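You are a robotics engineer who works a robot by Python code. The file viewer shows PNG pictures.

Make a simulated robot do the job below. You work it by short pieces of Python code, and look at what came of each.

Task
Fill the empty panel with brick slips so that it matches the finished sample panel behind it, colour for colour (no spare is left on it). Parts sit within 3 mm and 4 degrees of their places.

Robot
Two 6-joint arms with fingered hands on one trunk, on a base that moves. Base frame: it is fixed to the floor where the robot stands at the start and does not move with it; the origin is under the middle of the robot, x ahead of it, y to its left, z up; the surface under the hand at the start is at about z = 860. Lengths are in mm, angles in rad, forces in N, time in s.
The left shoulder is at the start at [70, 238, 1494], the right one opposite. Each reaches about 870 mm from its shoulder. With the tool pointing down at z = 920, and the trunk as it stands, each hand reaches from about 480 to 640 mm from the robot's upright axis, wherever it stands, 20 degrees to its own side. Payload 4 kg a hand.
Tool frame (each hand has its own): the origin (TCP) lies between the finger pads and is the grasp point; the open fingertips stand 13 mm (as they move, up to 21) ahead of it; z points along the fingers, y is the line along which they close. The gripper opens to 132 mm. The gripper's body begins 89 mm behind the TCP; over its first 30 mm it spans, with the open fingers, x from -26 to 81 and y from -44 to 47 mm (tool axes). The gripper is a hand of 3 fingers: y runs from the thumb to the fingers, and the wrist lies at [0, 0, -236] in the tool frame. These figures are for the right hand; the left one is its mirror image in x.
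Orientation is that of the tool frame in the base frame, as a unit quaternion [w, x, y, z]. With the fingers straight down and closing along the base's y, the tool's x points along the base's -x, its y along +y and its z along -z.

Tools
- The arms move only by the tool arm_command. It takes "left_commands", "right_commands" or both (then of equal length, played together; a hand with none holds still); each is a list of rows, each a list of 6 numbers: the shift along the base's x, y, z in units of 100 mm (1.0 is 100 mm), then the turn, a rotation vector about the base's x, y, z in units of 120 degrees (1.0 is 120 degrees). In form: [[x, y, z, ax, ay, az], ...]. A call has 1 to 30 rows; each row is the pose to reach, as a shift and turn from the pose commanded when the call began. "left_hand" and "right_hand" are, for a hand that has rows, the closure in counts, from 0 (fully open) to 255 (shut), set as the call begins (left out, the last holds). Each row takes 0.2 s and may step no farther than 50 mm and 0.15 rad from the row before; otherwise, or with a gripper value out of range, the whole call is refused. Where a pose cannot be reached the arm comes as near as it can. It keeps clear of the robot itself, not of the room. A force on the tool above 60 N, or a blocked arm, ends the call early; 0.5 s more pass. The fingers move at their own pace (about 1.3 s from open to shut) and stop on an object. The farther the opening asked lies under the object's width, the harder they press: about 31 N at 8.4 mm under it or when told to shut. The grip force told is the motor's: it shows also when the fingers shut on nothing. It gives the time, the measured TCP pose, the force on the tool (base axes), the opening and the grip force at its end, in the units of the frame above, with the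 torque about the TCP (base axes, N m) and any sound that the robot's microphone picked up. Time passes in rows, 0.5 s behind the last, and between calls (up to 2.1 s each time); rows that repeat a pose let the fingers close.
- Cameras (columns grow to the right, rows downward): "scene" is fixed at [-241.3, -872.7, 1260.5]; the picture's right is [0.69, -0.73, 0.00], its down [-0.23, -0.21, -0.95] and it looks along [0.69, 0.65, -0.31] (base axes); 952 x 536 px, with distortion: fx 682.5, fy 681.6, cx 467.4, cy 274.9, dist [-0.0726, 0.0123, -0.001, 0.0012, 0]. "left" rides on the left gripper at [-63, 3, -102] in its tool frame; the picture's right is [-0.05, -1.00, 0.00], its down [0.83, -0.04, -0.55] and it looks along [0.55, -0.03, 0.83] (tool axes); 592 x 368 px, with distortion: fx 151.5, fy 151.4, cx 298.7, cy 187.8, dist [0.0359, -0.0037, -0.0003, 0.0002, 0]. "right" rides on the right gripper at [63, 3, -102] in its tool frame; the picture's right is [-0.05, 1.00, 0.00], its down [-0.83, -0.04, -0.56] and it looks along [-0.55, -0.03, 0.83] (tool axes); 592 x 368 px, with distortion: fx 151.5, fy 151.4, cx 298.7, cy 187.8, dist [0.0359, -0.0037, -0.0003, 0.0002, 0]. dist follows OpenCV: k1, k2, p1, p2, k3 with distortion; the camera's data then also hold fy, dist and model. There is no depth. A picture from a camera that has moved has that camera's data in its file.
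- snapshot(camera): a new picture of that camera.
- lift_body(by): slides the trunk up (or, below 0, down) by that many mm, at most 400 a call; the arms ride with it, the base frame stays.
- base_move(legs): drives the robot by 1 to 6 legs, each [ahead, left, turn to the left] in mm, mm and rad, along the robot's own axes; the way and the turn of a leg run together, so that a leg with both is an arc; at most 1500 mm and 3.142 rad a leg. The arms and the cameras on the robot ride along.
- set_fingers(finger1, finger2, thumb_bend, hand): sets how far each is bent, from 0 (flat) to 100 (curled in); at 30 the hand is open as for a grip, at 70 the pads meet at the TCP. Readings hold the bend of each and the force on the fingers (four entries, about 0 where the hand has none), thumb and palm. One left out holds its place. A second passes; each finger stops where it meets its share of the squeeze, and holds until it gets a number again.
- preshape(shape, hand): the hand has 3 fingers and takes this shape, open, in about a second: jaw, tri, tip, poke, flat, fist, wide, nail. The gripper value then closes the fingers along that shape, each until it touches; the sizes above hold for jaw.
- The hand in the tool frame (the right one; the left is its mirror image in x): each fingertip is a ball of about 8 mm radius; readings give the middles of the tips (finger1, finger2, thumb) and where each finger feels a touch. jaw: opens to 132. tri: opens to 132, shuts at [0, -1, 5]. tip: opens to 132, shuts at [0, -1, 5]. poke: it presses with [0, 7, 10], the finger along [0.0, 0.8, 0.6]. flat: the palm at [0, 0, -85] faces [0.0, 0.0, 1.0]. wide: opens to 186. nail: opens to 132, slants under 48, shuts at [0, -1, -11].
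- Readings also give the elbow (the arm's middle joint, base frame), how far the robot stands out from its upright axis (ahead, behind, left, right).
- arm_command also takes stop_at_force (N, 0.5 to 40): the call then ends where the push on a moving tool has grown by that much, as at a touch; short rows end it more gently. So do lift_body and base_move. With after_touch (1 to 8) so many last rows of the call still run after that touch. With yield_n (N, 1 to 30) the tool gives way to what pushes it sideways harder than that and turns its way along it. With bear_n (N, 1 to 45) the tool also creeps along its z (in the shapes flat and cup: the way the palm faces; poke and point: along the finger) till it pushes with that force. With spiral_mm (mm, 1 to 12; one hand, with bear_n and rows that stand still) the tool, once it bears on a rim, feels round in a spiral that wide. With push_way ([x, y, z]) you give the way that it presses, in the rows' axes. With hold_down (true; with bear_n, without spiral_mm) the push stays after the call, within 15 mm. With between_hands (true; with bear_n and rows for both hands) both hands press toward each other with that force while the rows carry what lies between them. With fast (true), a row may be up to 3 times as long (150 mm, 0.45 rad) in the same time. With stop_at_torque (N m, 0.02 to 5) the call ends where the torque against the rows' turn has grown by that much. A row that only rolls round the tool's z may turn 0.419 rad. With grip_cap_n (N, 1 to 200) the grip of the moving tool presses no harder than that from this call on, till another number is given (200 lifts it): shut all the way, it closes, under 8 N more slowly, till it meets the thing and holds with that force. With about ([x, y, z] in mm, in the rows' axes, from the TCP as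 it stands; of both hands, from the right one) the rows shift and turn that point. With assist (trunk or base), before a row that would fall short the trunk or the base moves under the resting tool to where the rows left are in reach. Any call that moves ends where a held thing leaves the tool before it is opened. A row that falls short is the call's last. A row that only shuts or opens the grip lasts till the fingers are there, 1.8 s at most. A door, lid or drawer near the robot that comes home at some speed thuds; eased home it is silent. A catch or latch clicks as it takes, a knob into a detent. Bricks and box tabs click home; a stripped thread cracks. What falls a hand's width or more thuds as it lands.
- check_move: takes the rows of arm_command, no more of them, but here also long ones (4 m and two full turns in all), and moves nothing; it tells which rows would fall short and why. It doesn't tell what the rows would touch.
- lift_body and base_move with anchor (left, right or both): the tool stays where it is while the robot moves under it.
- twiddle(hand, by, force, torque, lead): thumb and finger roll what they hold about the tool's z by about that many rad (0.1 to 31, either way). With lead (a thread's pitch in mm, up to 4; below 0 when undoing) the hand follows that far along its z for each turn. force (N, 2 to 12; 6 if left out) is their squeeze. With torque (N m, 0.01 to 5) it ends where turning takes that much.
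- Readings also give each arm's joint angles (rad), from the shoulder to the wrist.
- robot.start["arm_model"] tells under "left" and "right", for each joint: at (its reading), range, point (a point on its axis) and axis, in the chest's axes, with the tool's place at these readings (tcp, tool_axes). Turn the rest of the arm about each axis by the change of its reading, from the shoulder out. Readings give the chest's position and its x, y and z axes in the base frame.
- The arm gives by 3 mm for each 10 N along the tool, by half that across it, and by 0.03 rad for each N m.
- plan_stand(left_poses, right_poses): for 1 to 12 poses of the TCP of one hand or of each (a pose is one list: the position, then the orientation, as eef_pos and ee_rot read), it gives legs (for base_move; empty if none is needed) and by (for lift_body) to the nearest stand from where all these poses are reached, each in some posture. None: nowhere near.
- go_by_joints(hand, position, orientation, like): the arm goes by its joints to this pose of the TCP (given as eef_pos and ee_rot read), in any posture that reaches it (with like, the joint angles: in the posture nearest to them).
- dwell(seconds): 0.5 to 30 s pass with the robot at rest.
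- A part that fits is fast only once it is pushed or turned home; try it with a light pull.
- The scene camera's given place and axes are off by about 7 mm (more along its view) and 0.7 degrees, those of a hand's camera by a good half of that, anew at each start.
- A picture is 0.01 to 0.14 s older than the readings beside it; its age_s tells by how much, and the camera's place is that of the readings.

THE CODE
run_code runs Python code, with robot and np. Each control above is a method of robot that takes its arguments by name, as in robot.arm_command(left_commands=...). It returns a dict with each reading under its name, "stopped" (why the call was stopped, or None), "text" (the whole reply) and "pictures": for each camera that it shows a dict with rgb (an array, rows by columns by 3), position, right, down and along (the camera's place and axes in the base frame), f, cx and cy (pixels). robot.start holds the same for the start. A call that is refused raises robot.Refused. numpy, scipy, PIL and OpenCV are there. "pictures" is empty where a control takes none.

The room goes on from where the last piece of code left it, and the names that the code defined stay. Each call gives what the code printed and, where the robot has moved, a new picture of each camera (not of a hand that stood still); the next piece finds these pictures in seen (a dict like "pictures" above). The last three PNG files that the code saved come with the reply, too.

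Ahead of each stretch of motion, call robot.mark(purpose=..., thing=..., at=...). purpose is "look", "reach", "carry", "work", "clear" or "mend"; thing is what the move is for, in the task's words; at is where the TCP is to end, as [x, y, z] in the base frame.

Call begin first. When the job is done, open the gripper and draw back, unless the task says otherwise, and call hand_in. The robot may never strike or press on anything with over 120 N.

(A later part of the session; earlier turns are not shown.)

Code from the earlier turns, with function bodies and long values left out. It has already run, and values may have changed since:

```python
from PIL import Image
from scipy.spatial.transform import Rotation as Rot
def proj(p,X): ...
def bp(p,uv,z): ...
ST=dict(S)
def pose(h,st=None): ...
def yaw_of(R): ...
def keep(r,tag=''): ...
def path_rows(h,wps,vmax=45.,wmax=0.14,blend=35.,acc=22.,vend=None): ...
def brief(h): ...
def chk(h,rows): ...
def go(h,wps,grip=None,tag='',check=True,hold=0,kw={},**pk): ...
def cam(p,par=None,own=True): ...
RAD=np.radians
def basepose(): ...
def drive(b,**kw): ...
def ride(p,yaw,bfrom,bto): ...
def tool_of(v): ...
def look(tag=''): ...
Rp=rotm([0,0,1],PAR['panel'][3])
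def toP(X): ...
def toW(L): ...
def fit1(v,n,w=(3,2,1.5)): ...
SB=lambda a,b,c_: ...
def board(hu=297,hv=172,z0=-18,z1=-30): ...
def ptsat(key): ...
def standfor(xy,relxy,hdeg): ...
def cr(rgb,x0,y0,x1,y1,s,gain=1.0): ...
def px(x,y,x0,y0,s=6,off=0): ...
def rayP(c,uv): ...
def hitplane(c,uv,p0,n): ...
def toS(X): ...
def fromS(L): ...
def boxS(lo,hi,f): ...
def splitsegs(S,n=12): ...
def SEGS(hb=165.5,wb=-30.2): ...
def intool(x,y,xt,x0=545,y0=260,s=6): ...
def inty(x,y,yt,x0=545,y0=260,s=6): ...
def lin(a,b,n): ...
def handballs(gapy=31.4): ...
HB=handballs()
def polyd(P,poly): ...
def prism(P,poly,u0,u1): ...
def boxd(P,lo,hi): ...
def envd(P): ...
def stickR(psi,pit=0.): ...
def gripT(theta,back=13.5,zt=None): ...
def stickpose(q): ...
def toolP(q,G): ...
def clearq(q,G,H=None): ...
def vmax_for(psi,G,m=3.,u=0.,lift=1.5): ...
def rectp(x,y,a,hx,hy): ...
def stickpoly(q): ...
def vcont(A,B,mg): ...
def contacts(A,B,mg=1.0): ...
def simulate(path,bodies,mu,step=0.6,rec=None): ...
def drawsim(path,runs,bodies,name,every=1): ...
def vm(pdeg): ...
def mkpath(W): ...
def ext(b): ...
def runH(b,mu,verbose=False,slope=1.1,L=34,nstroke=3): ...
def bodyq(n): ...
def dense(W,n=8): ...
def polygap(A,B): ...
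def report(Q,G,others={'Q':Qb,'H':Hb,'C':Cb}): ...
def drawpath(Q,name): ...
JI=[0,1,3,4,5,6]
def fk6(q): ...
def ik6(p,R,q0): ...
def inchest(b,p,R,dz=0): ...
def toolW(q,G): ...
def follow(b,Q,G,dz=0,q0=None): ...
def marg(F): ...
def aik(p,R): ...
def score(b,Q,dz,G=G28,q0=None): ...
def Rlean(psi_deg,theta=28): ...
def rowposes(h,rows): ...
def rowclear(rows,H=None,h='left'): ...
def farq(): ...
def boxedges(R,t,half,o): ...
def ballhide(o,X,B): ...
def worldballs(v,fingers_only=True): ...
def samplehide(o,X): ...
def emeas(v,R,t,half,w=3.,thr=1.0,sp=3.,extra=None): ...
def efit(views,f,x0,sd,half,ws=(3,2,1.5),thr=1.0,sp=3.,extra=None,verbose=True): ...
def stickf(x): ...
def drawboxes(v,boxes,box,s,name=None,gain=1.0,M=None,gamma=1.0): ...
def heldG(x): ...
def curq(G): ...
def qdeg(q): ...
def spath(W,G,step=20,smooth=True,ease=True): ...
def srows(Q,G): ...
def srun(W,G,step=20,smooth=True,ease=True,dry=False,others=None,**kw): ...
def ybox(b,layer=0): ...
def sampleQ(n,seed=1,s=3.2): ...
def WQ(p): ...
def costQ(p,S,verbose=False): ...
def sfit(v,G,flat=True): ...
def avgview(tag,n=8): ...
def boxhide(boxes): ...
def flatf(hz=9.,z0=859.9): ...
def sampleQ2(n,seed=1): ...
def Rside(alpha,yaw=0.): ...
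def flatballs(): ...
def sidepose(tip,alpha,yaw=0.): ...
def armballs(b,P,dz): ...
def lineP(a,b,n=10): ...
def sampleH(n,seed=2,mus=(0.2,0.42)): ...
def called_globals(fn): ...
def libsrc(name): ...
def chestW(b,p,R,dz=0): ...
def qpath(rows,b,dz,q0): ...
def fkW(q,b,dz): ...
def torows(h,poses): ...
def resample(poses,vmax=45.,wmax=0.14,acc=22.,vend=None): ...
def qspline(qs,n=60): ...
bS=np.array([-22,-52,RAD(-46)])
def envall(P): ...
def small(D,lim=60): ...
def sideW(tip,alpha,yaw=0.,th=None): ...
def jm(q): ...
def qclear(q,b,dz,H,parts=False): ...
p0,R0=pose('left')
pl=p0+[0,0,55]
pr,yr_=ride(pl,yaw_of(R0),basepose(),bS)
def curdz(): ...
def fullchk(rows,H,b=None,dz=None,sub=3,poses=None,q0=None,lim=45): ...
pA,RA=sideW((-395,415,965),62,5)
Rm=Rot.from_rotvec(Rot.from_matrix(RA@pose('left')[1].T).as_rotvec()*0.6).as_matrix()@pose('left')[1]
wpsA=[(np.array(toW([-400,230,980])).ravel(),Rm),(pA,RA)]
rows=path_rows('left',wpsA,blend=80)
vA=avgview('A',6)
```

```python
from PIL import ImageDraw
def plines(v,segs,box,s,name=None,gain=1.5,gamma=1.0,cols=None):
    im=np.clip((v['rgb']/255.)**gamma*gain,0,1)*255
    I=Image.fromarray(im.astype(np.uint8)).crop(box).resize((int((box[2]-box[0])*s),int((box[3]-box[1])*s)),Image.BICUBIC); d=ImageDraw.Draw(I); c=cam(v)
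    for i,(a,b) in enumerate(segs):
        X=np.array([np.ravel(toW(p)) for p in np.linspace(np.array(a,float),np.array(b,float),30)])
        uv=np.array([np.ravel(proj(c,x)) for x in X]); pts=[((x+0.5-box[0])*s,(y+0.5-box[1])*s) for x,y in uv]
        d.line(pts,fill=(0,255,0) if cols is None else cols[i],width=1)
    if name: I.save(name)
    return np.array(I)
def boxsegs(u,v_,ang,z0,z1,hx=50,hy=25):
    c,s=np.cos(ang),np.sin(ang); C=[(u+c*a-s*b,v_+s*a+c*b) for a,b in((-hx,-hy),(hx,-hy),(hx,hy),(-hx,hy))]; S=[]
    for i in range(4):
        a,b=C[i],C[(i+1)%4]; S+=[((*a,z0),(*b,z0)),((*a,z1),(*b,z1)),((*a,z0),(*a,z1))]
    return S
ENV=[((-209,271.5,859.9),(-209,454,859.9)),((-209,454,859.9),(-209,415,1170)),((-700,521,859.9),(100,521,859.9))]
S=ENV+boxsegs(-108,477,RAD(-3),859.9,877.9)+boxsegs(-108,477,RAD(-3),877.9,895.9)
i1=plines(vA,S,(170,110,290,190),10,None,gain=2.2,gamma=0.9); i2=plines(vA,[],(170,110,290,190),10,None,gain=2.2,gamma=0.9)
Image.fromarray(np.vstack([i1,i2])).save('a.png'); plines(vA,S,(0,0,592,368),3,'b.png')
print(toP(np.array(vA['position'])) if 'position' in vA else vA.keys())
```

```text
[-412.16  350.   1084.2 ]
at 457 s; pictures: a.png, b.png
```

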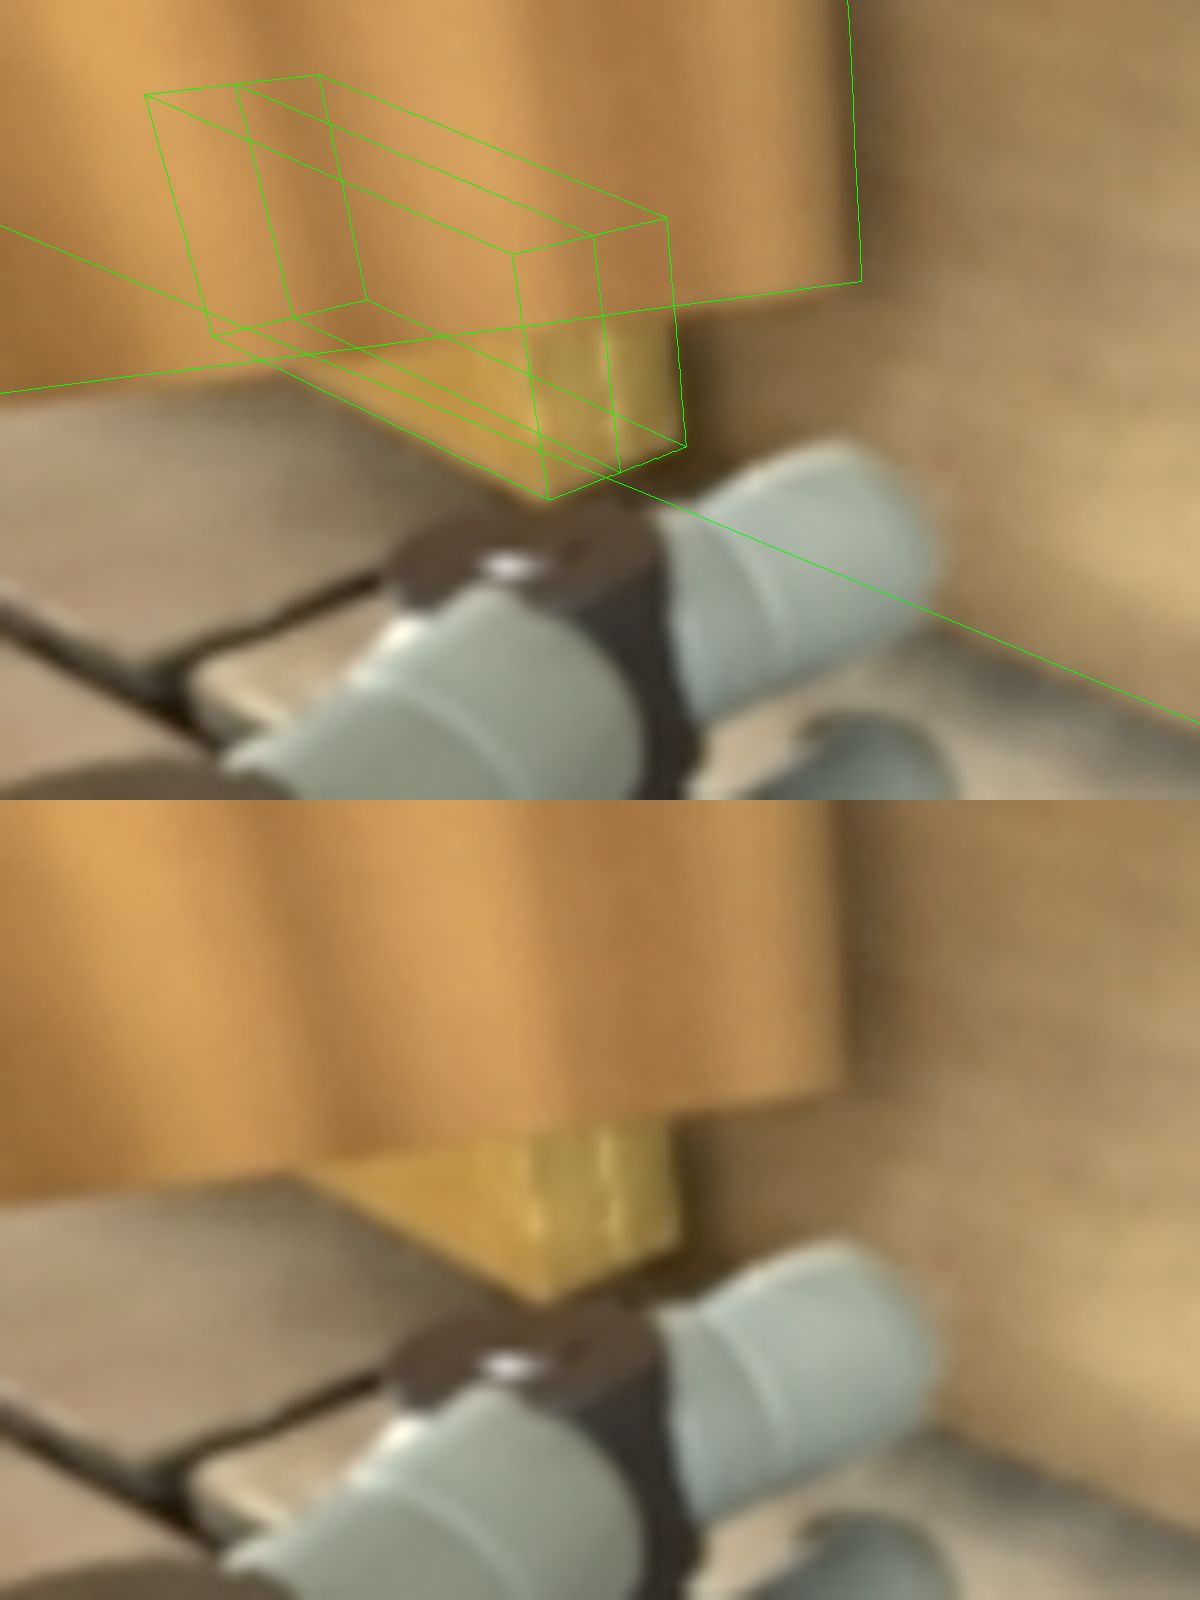

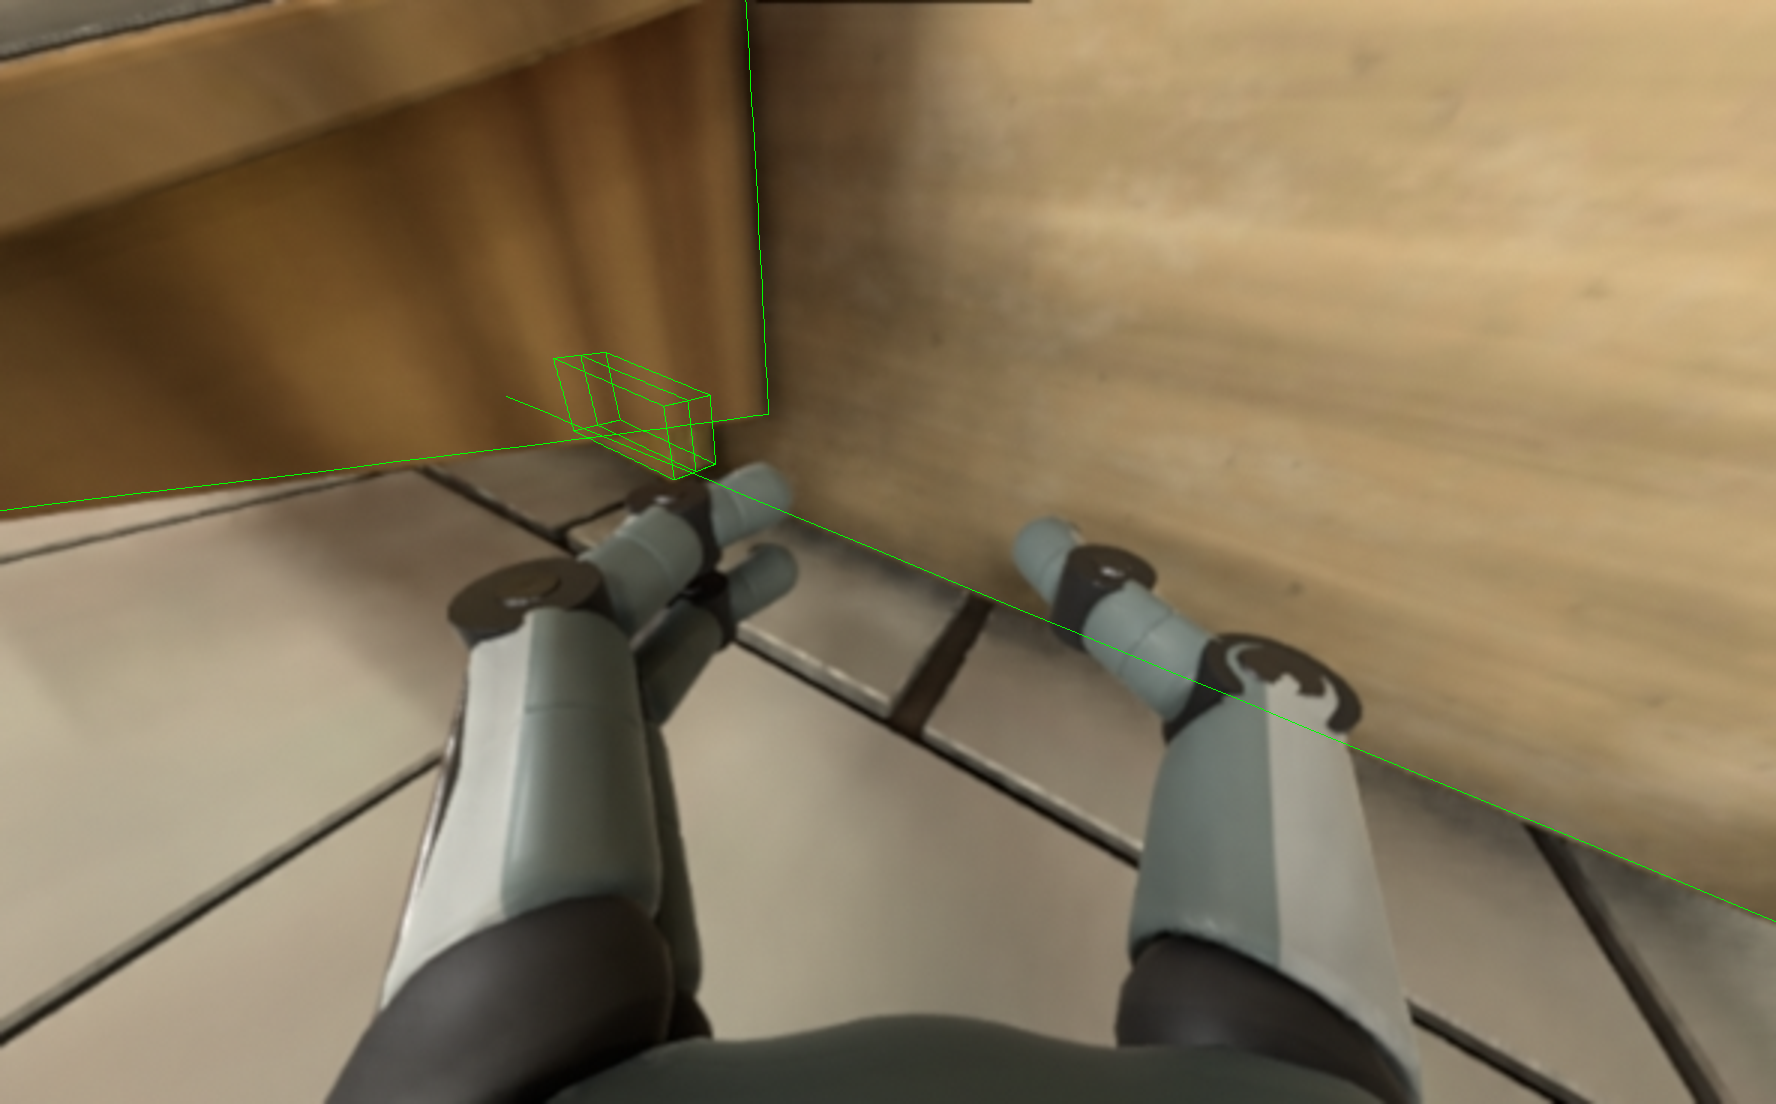

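```python
robot.mark(purpose='reach',thing='yellow half brick slip',at=[int(x) for x in sideW((-122,482,905),12,4)[0]])
keep(robot.preshape(shape='flat',hand='left')); print(ST['left_fingertips'],ST['left_bend'],ST['left_shape'])
keep(robot.lift_body(by=-300,anchor='left')); brief('left'); print(ST['left_joint angles'],ST['chest position'],ST['left_elbow'],ST['right_eef_pos'],ST['right_elbow'])
```

```text
[[-11.8, 23.0, 15.5], [12.3, 23.4, 15.7], [0.0, 21.3, 2.1]] [57.0, 57.0, 16.0] flat
left t=462.6 pos [718.7 -48.8 992. ] yaw -179.47 tilt [-27.91  -0.01] F [0.7, -0.6, -0.6] T [-0.01, -0.01, -0.02] gap 0.0 grip 0.1 base [-18.1, -47.4, -0.799] stopped None
[0.361, 1.264, 0.0, 1.452, 1.593, -1.571, -0.82] [-17.1, -51.8, 1191.4] [463.9, 229.6, 1110.9] [-111.3, -443.0, 661.1] [-379.2, -303.5, 984.6]
at 463 s; pictures: scene, right, left
```

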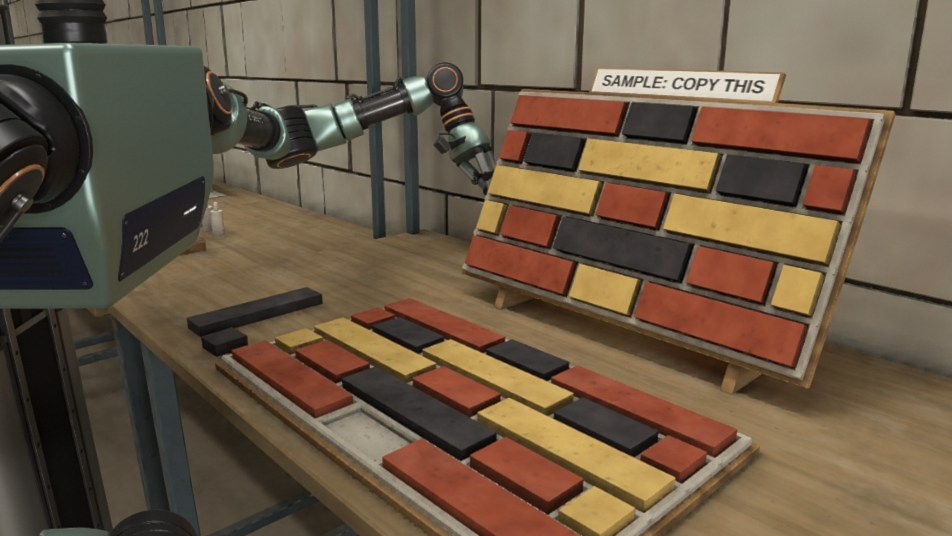

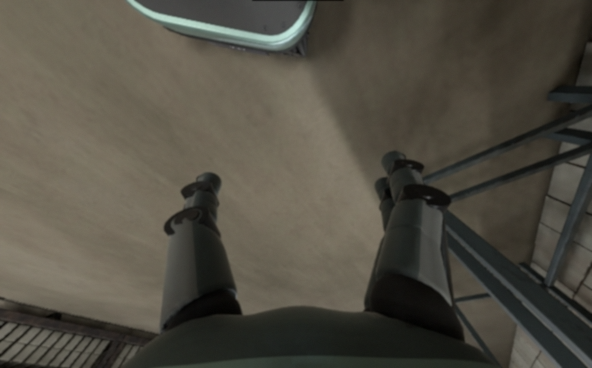

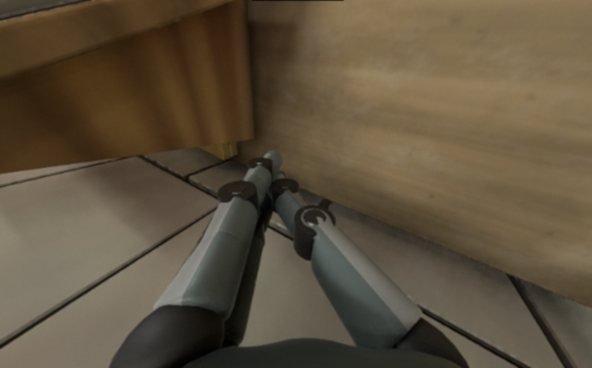

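```python
TB=np.array([0.25,23.2,15.6])
def beak():
    B=[]
    def cap(a,b,r1,r2,n=6):
        for p,r in zip(np.linspace(np.array(a,float),np.array(b,float),n),np.linspace(r1,r2,n)): B.append(np.r_[p,r])
    cap((0,-30,-88),(0,-5,-44.5),12,12.5); cap((0,-5,-44.5),(0,12,-14),12,10); cap((0,12,-14),(0,21.3,2.1),9,8,3)
    for s in (-12,12):
        cap((s,31,-88),(s,29,-38),11.5,11.5); cap((s,29,-38),(s,25,-3),11,10.5); cap((s,25,-3),(s,23.2,15.6),9,8,3)
    cap((0,-19,-110),(0,23,-110),28,28,4); cap((0,0,-135),(0,0,-195),33,33,4)
    cap((-30,3,-115),(-60,3,-115),8,8,4); cap((-69,3,-117),(-69,3,-117),20,20,1); cap((35,3,-117),(35,3,-117),16,16,1)
    cap((0,0,-236),(0,0,-236),48,48,1)
    return np.array(B)
HK=beak()
def tipW(tip,al,yw=0.): return sideW(tip,al,yw,TB)
def tipnow():
    p,R=pose('left'); F=np.array(ST['left_fingertips']); return toP(p+F@R.T)
print(tipnow().round(1))
# check of the model against the picture
v=look('flat'); T,R=tool_of(v); I=Image.fromarray(np.clip(v['rgb']*1.4,0,255).astype(np.uint8)).crop((130,120,460,368)).resize((1320,992),Image.BICUBIC); d=ImageDraw.Draw(I); c=cam(v)
for b in HK[:45]:
    X=T+R@b[:3]; x,y=np.ravel(proj(c,X)); r=b[3]/np.linalg.norm(X-np.array(v['position']))*151.5*4; x=(x+.5-130)*4; y=(y+.5-120)*4; d.ellipse([x-r,y-r,x+r,y+r],outline=(0,255,0))
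I.save('a.png')
q=np.array(ST['left_joint angles'])[JI]
for tip,al,yw_ in (((-300,470,945),42,4),((-250,482,925),35,3),((-200,482,918),34,3),((-160,482,915),34,3),((-124,482,904),34,3),((-150,488,902),34,5),((-200,489,892),34,6),((-260,489,886),34,6),((-300,485,886),40,6),((-350,450,886),50,6),((-375,390,886),60,6)):
    q,e,P=ik6(*inchest(basepose(),*tipW(tip,al,yw_),curdz()),q); h,a=qclear(q,basepose(),curdz(),HK,True); print(tip,al,yw_,q.round(2),round(e,1),'hand',small(h,45),'arm',small(a))
```

```text
[[-342.7  408.4  988.7]
 [-345.9  431.4  987.4]
 [-352.2  419.  1000.1]]
(-300, 470, 945) 42 4 [ 0.5   0.99  1.08  1.62 -1.44 -1.17] 0.0 hand {'wall': 26} arm {}
(-250, 482, 925) 35 3 [ 0.62  0.84  0.9   1.57 -1.41 -1.3 ] 0.0 hand {'foot': 39, 'wall': 13} arm {}
(-200, 482, 918) 34 3 [ 0.68  0.73  0.88  1.48 -1.37 -1.28] 0.1 hand {'foot': 14, 'wall': 13} arm {}
(-160, 482, 915) 34 3 [ 0.74  0.65  0.85  1.39 -1.35 -1.27] 0.0 hand {'foot': 13, 'wall': 13} arm {}
(-124, 482, 904) 34 3 [ 0.8   0.57  0.77  1.31 -1.31 -1.29] 0.1 hand {'foot': 12, 'wall': 13, 'table': 36} arm {'sample': 42}
(-150, 488, 902) 34 5 [ 0.75  0.62  0.82  1.36 -1.3  -1.27] 0.0 hand {'foot': 16, 'wall': 11, 'table': 34} arm {}
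(-200, 489, 892) 34 6 [ 0.65  0.72  0.85  1.48 -1.3  -1.3 ] 0.1 hand {'foot': 16, 'wall': 12, 'table': 24} arm {}
(-260, 489, 886) 34 6 [ 0.57  0.82  0.83  1.61 -1.33 -1.38] 0.2 hand {'wall': 12, 'table': 18} arm {}
(-300, 485, 886) 40 6 [ 0.52  0.9   0.9   1.59 -1.37 -1.32] 0.0 hand {'wall': 15, 'table': 18} arm {}
(-350, 450, 886) 50 6 [ 0.25  1.1   1.17  1.68 -1.32 -1.16] 0.0 hand {'table': 18} arm {}
(-375, 390, 886) 60 6 [-0.41  1.68  1.5   2.19 -0.87 -1.08] 12.2 hand {'table': 14} arm {}
at 463 s; pictures: a.png
```

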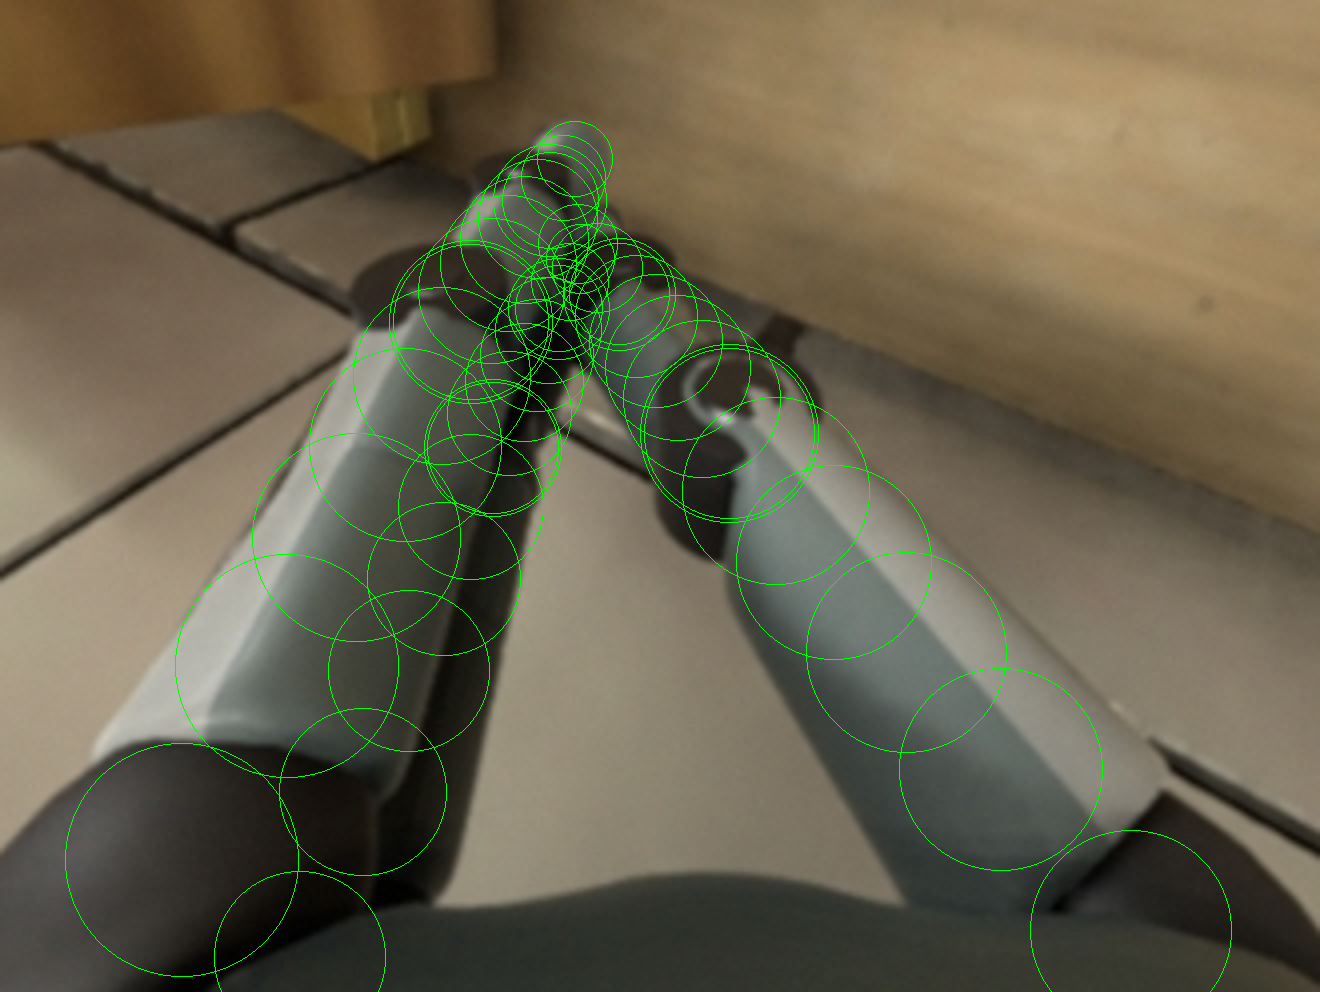

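```python
wps=[tipW((-305,468,952),45,4),tipW((-240,481,924),35,3)]
rows=path_rows('left',wps,blend=30,vmax=30,wmax=0.12,vend=12); c=chk('left',rows); f=fullchk(rows,HK); print(len(rows),c,f)
assert 'every row' in c and min(f['clear'].values())>10
go('left',wps,blend=30,vmax=30,wmax=0.12,vend=12); print(ST['left_joint angles'],ST['chest position']); print(tipnow().round(1))
vE=avgview('E',6)
S=ENV+boxsegs(-108,477,RAD(-3),859.9,877.9)+boxsegs(-108,477,RAD(-3),877.9,895.9)
i1=plines(vE,S,(200,70,360,200),7,None,gain=1.8,gamma=0.9); i2=plines(vE,[],(200,70,360,200),7,None,gain=1.8,gamma=0.9)
Image.fromarray(np.vstack([i1,i2])).save('a.png'); plines(vE,S,(0,0,592,368),3,'b.png')
```

```text
7 every row is in reach {'clear': {'foot': 30, 'wall': 14}, 'jm': 0.42, 'err': np.float64(0.2), 'jstep': np.float64(0.11), 'q': [0.63, 0.82, 0.91, 1.55, -1.4, -1.29]}
left t=464.5 pos [ 772.9 -160.6  913. ] yaw 178.34 tilt [-54.91   1.39] F [1.7, 0.0, 0.4] T [-0.04, -0.01, 0.01] gap 0.0 grip 0.1 base [-18.1, -47.4, -0.799] stopped None
[0.592, 0.84, 0.0, 0.953, 1.581, -1.384, -1.274] [-17.0, -52.2, 1191.5]
[[-237.5  470.2  922.9]
 [-239.2  493.3  921.4]
 [-250.9  480.9  929.2]]
at 464 s; pictures: scene, left, a.png, b.png
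```

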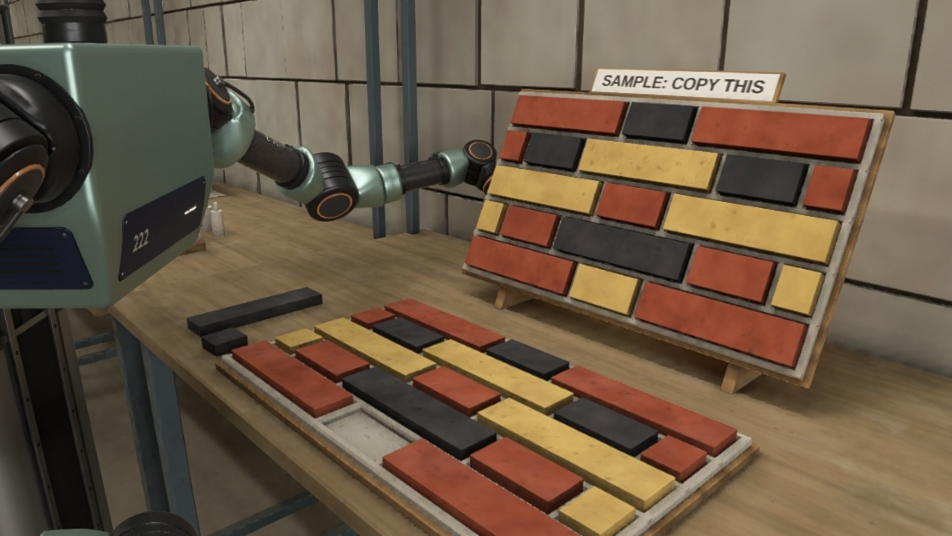

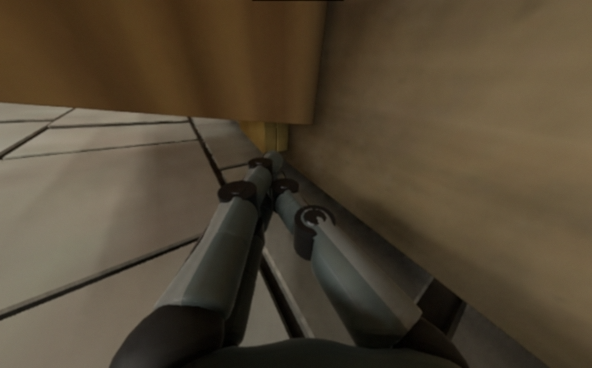

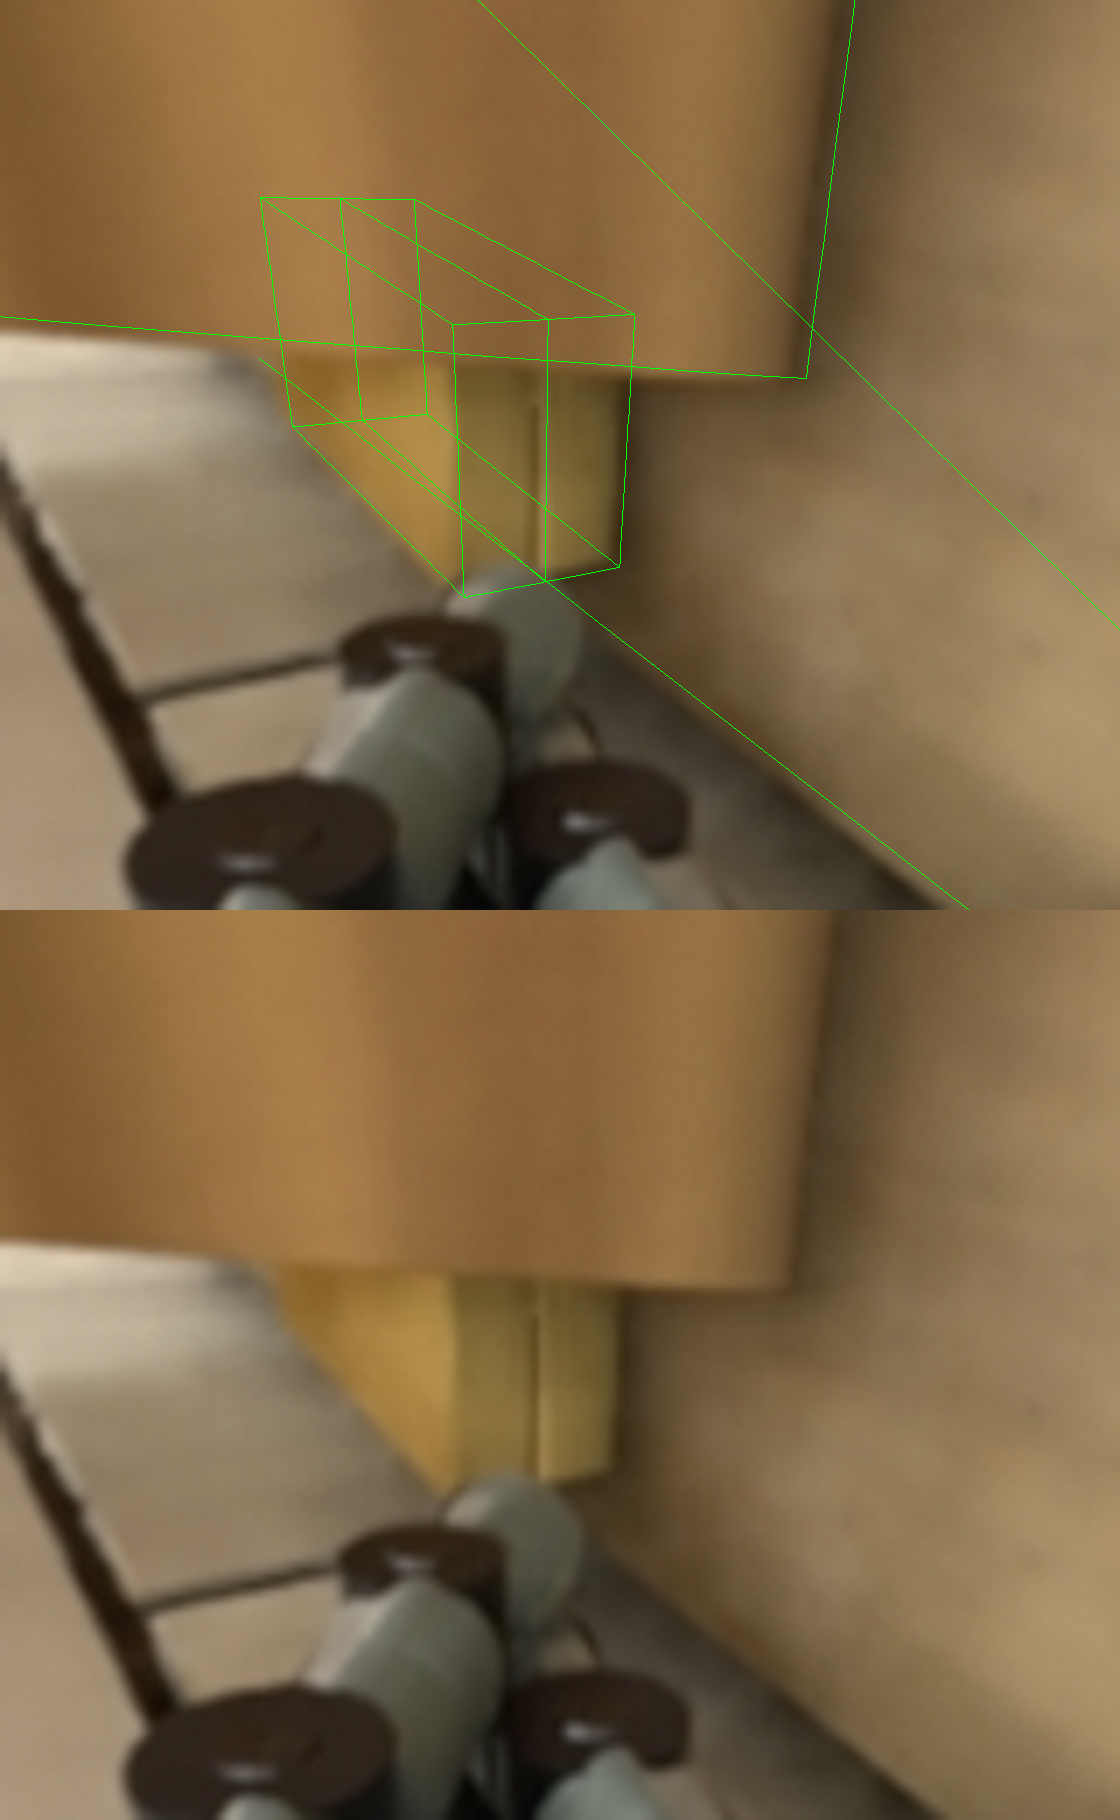

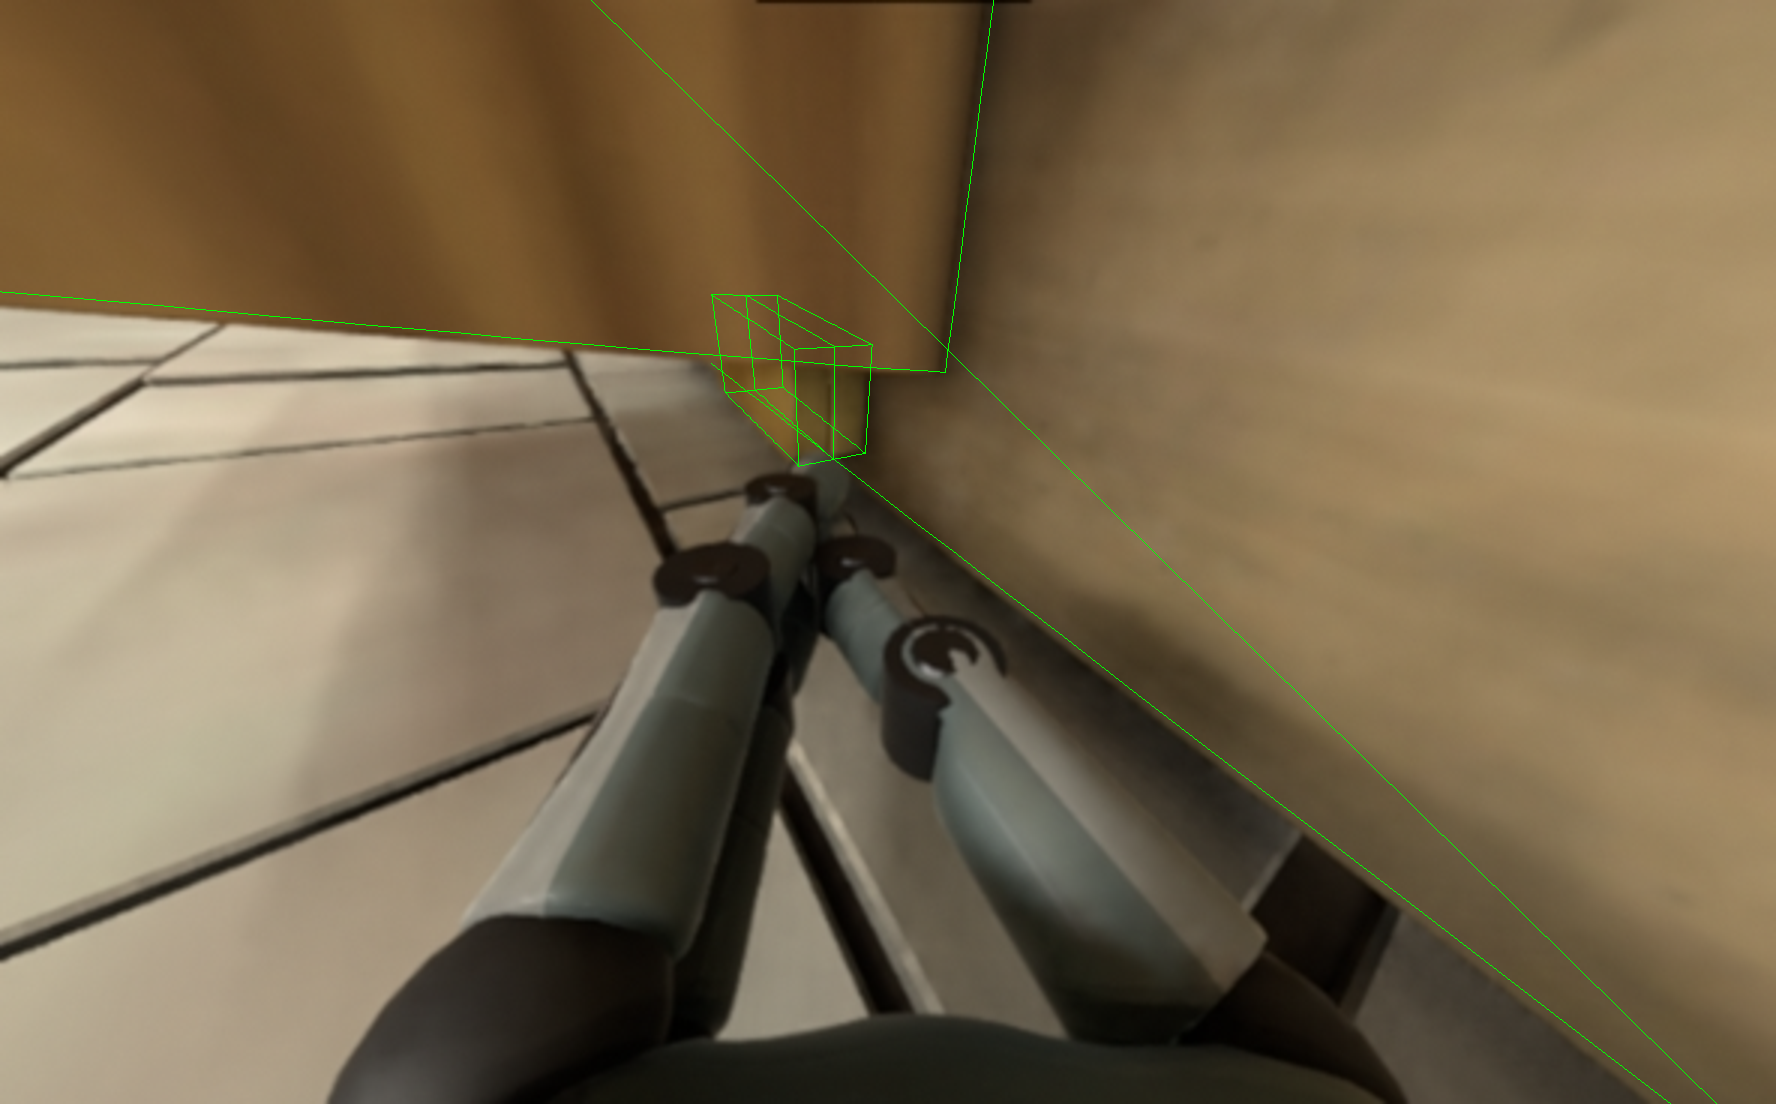

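```python
def tiprows(keys,step=12,th=None):
    """keys: list of (u,v,z,alpha,yaw); linear in tip space, resampled by step mm"""
    K=np.array(keys,float); s=np.r_[0,np.cumsum(np.linalg.norm(np.diff(K[:,:3],axis=0),axis=1))]
    n=int(np.ceil(s[-1]/step)); out=[]
    for x in np.linspace(0,s[-1],n+1)[1:]:
        k=[np.interp(x,s,K[:,j]) for j in range(5)]; out.append(tipW(k[:3],k[3],k[4]))
    return out
ps=tiprows([(-240,481,924,35,3),(-200,481,920,34.5,2.5),(-134,480,917,34,2),(-125,480,913,34,2)],step=15)+[tipW((-124,480,z),34,2) for z in (910,907.5,905,902.5)]
pc,Rc=tipW((-240,481,924),35,3)   # pose commanded last
def relrows(ps,pc,Rc): return np.array([np.r_[(p-pc)/100,Rot.from_matrix(R@Rc.T).as_rotvec()/RAD(120)] for p,R in ps])
rows=torows('left',ps); print(len(rows),chk('left',rows),fullchk(rows,HK)); print((pose('left')[0]-pc).round(1))
```

```text
12 every row is in reach {'clear': {'sample': 41, 'foot': 12, 'wall': 13, 'table': 35}, 'jm': 0.61, 'err': np.float64(0.1), 'jstep': np.float64(0.06), 'q': [0.82, 0.57, 0.74, 1.31, -1.33, -1.31]}
[ 0.3 -0.7  1.2]
at 464 s; pictures: scene
```

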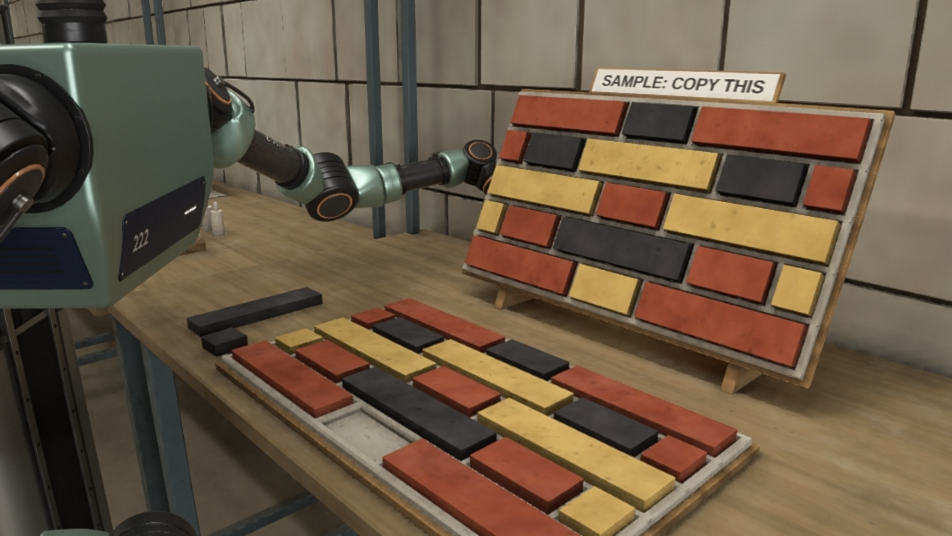

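```python
rows=relrows(ps,pc,Rc)
keep(robot.arm_command(left_commands=rows.tolist(),stop_at_force=4)); brief('left')
def state():
    p,R=pose('left'); F=Rp.T@np.array(ST['left_force']); print('tips',tipnow().round(1).tolist(),'F(u,v,z)',F.round(1),'fing',ST['left_finger forces'],'bend',ST['left_bend'])
    t_=ST.get('left_touch') if 'touch' in ST['text'] else None
    if t_ is not None: print('touch',t_)
state(); print(ST['text'][:900])
```

```text
left t=470.6 pos [ 762.4 -276.9  892. ] yaw 177.43 tilt [-56.15   2.57] F [-0.6, 0.9, 0.8] T [-0.05, -0.03, 0.03] gap 0.0 grip 0.0 base [-18.1, -47.4, -0.799] stopped None
tips [[-121.1, 468.4, 902.5], [-122.6, 491.9, 901.4], [-134.5, 479.4, 908.5]] F(u,v,z) [-0.8 -0.7  0.8] fing [0.1, 0.0, 0.0, 0.1, 0.0, 0.1] bend [56.0, 57.0, 16.0]
t: 470.6
left_eef_pos: [762.4, -276.9, 892.0]
left_ee_rot: [0.471, 0.882, -0.02, -0.011]
left_force: [-0.6, 0.9, 0.8]
left_torque: [-0.05, -0.03, 0.03]
left_finger_gap: 0.0
left_grasp_force: 0.0
left_shape: flat
left_bend: [56.0, 57.0, 16.0]
left_finger forces: [0.1, 0.0, 0.0, 0.1, 0.0, 0.1]
left_fingertips: [[-11.4, 23.5, 16.2], [12.1, 22.2, 16.2], [0.0, 21.3, 2.1]]
left_joint angles: [0.787, 0.583, 0.0, 0.791, 1.333, -1.326, -1.293]
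left_elbow: [473.2, 34.2, 1024.5]
right_eef_pos: [-110.8, -445.3, 659.8]
right_ee_rot: [-0.001, 0.89, 0.455, -0.005]
right_force: [0.4, -0.1, -0.1]
right_torque: [-0.01, 0.03, -0.02]
right_finger_gap: 132.1
right_grasp_force: 0.0
right_shape: jaw
right_bend: [30.0, 30.0, 30.0]
right_finger forces: [0.0, 0.0, 0.1, 0.0, 0.1, 0.0]
right_fingertips: [[11.9, 74.5, 5.6], [-11.7, 74.4, 4.6], [-0.2, -75.1, 3.4]]
right_joint angles: [-0.709, 0.672, 0.0, 2.187, 0.496
at 471 s; pictures: scene, left
```

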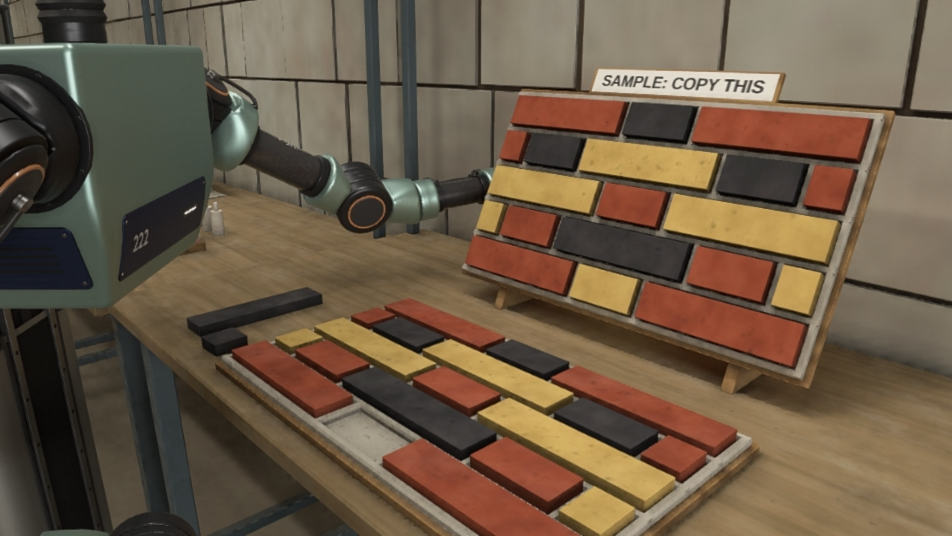

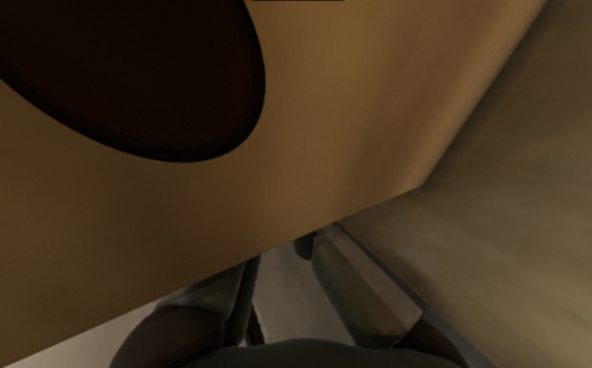

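```python
keep(robot.arm_command(left_commands=[[0,0,-z/100,0,0,0] for z in (1.5,3,4.5,6)],stop_at_force=4)); brief('left'); state()
```

```text
left t=472.1 pos [ 761.6 -275.4  891.2] yaw 177.42 tilt [-56.66   2.59] F [0.3, 0.3, 2.0] T [-0.06, -0.04, -0.02] gap 0.0 grip 0.0 base [-18.1, -47.4, -0.799] stopped stopped in row 4 (left hand): the force on the tool changed by as much as was asked; the commanded pose now lies on the row's line, as far along as the tool got
tips [[-122.7, 467.5, 902.0], [-123.0, 491.0, 902.0], [-136.5, 478.3, 908.8]] F(u,v,z) [-0.3  0.3  2. ] fing [0.1, 0.1, 0.0, 0.1, 0.0, 0.0] bend [56.0, 56.0, 16.0]
at 472 s; pictures: scene
```

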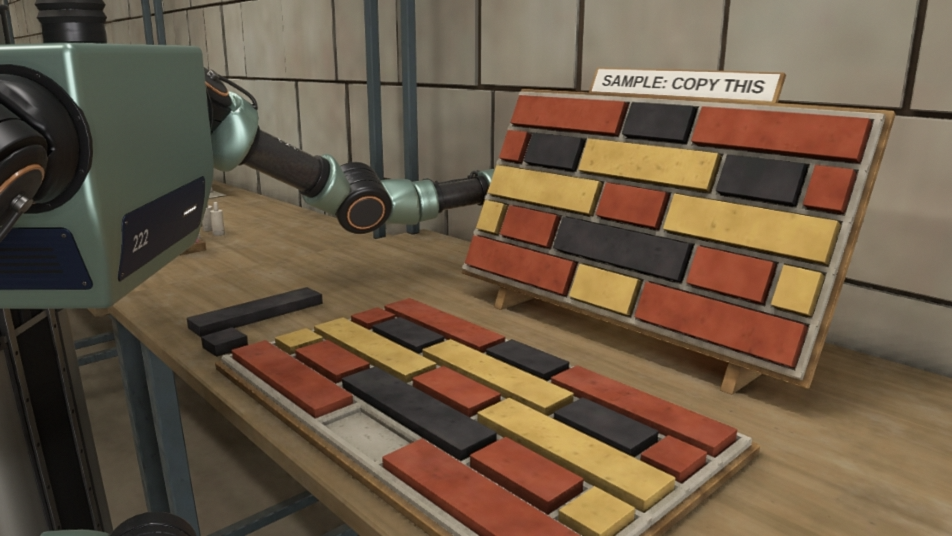

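```python
robot.mark(purpose='work',thing='yellow half brick slip',at=[int(x) for x in tipW((-300,485,886),40,6)[0]])
keep(robot.arm_command(left_commands=[[0]*6]*4,bear_n=7,push_way=[0,0,-1],hold_down=True)); brief('left'); state(); print([l for l in ST['text'].split('\n') if not l.startswith('right')])
```

```text
left t=473.1 pos [ 762.4 -274.8  891.1] yaw 177.05 tilt [-56.3    2.52] F [-0.4, -0.1, 6.4] T [-0.15, -0.02, -0.04] gap 0.0 grip 0.0 base [-18.1, -47.4, -0.799] stopped None
tips [[-122.9, 468.5, 903.6], [-123.6, 491.7, 901.8], [-137.0, 479.0, 908.7]] F(u,v,z) [ 0.1 -0.4  6.4] fing [0.0, 0.0, 0.1, 0.0, 0.0, 0.0] bend [56.0, 56.0, 16.0]
['t: 473.1', 'left_eef_pos: [762.4, -274.8, 891.1]', 'left_ee_rot: [0.472, 0.881, -0.021, -0.009]', 'left_force: [-0.4, -0.1, 6.4]', 'left_mean force: [-0.48, 0.43, 4.74]', 'left_still pressing with: 7', 'left_torque: [-0.15, -0.02, -0.04]', 'left_finger_gap: 0.0', 'left_grasp_force: 0.0', 'left_shape: flat', 'left_bend: [56.0, 56.0, 16.0]', 'left_finger forces: [0.0, 0.0, 0.1, 0.0, 0.0, 0.0]', 'left_fingertips: [[-11.1, 25.3, 15.4], [12.1, 23.8, 16.5], [-0.1, 21.9, 1.2]]', 'left_joint angles: [0.789, 0.581, 0.0, 0.777, 1.335, -1.323, -1.307]', 'left_elbow: [475.4, 35.7, 1023.7]', "left joints allow a turn about the tool's z of: [1.571, -4.189]", 'trunk travel left (down, up): [-638.0, 302.0]', 'robot x, y, heading: [-18.1, -47.4, -0.799]', 'stands out: [744.0, 258.0, 612.0, 514.0]', 'chest position: [-18.9, -51.1, 1191.7]', 'chest axes: [[0.695, -0.719, -0.0007], [0.719, 0.695, 0.0003], [0.0003, -0.0007, 1.0]]']
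at 473 s; pictures: scene
```

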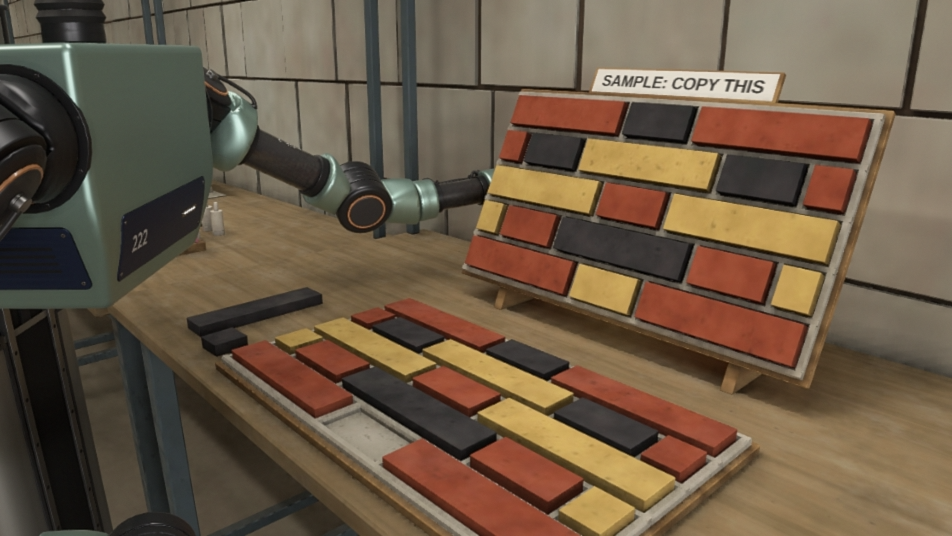

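```python
def ray(v,uv):
    o=toP(np.array(v['position'])); X=bp(cam(v),np.array([uv],float),float(v['position'][2])-100)
    d=toP(np.ravel(X))-o; return o,d/np.linalg.norm(d)
def vz(v,pts):
    out=[]
    for uv in pts:
        o,d=ray(v,(uv[0]/3-.5,uv[1]/3-.5)); out.append((o,d))
    return out
A_=vz(vA,[(556,540),(907,727),(1136,860),(1600,1098)]); E_=vz(vE,[(660,512),(600,418),(790,795),(880,1000)])
for nm,L in(('A',A_),('E',E_)):
    for o,d in L: print(nm,o.round(),[ (o+d*(w-o[1])/d[1])[[0,2]].round().tolist() for w in (530,539,548)])
```

```text
Traceback (most recent call last):
  File "code2", line 25, in bp
    d=ray(p,uv); t=(z-p['position'][2])/d[:,2]
  File "code196", line 2, in ray
    o=toP(np.array(v['position'])); X=bp(cam(v),np.array([uv],float),float(v['position'][2])-100)
                                      ~~^^^^^^^^^^^^^^^^^^^^^^^^^^^^^^^^^^^^^^^^^^^^^^^^^^^^^^^^^
  File "code2", line 25, in bp
    d=ray(p,uv); t=(z-p['position'][2])/d[:,2]
  File "code196", line 2, in ray
    o=toP(np.array(v['position'])); X=bp(cam(v),np.array([uv],float),float(v['position'][2])-100)
                                                ~~~~~~~~^^^^^^^^^^^^
ValueError: setting an array element with a sequence. The requested array would exceed the maximum number of dimension of 64.
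at 473 s; pictures: none, as the robot has not moved
```

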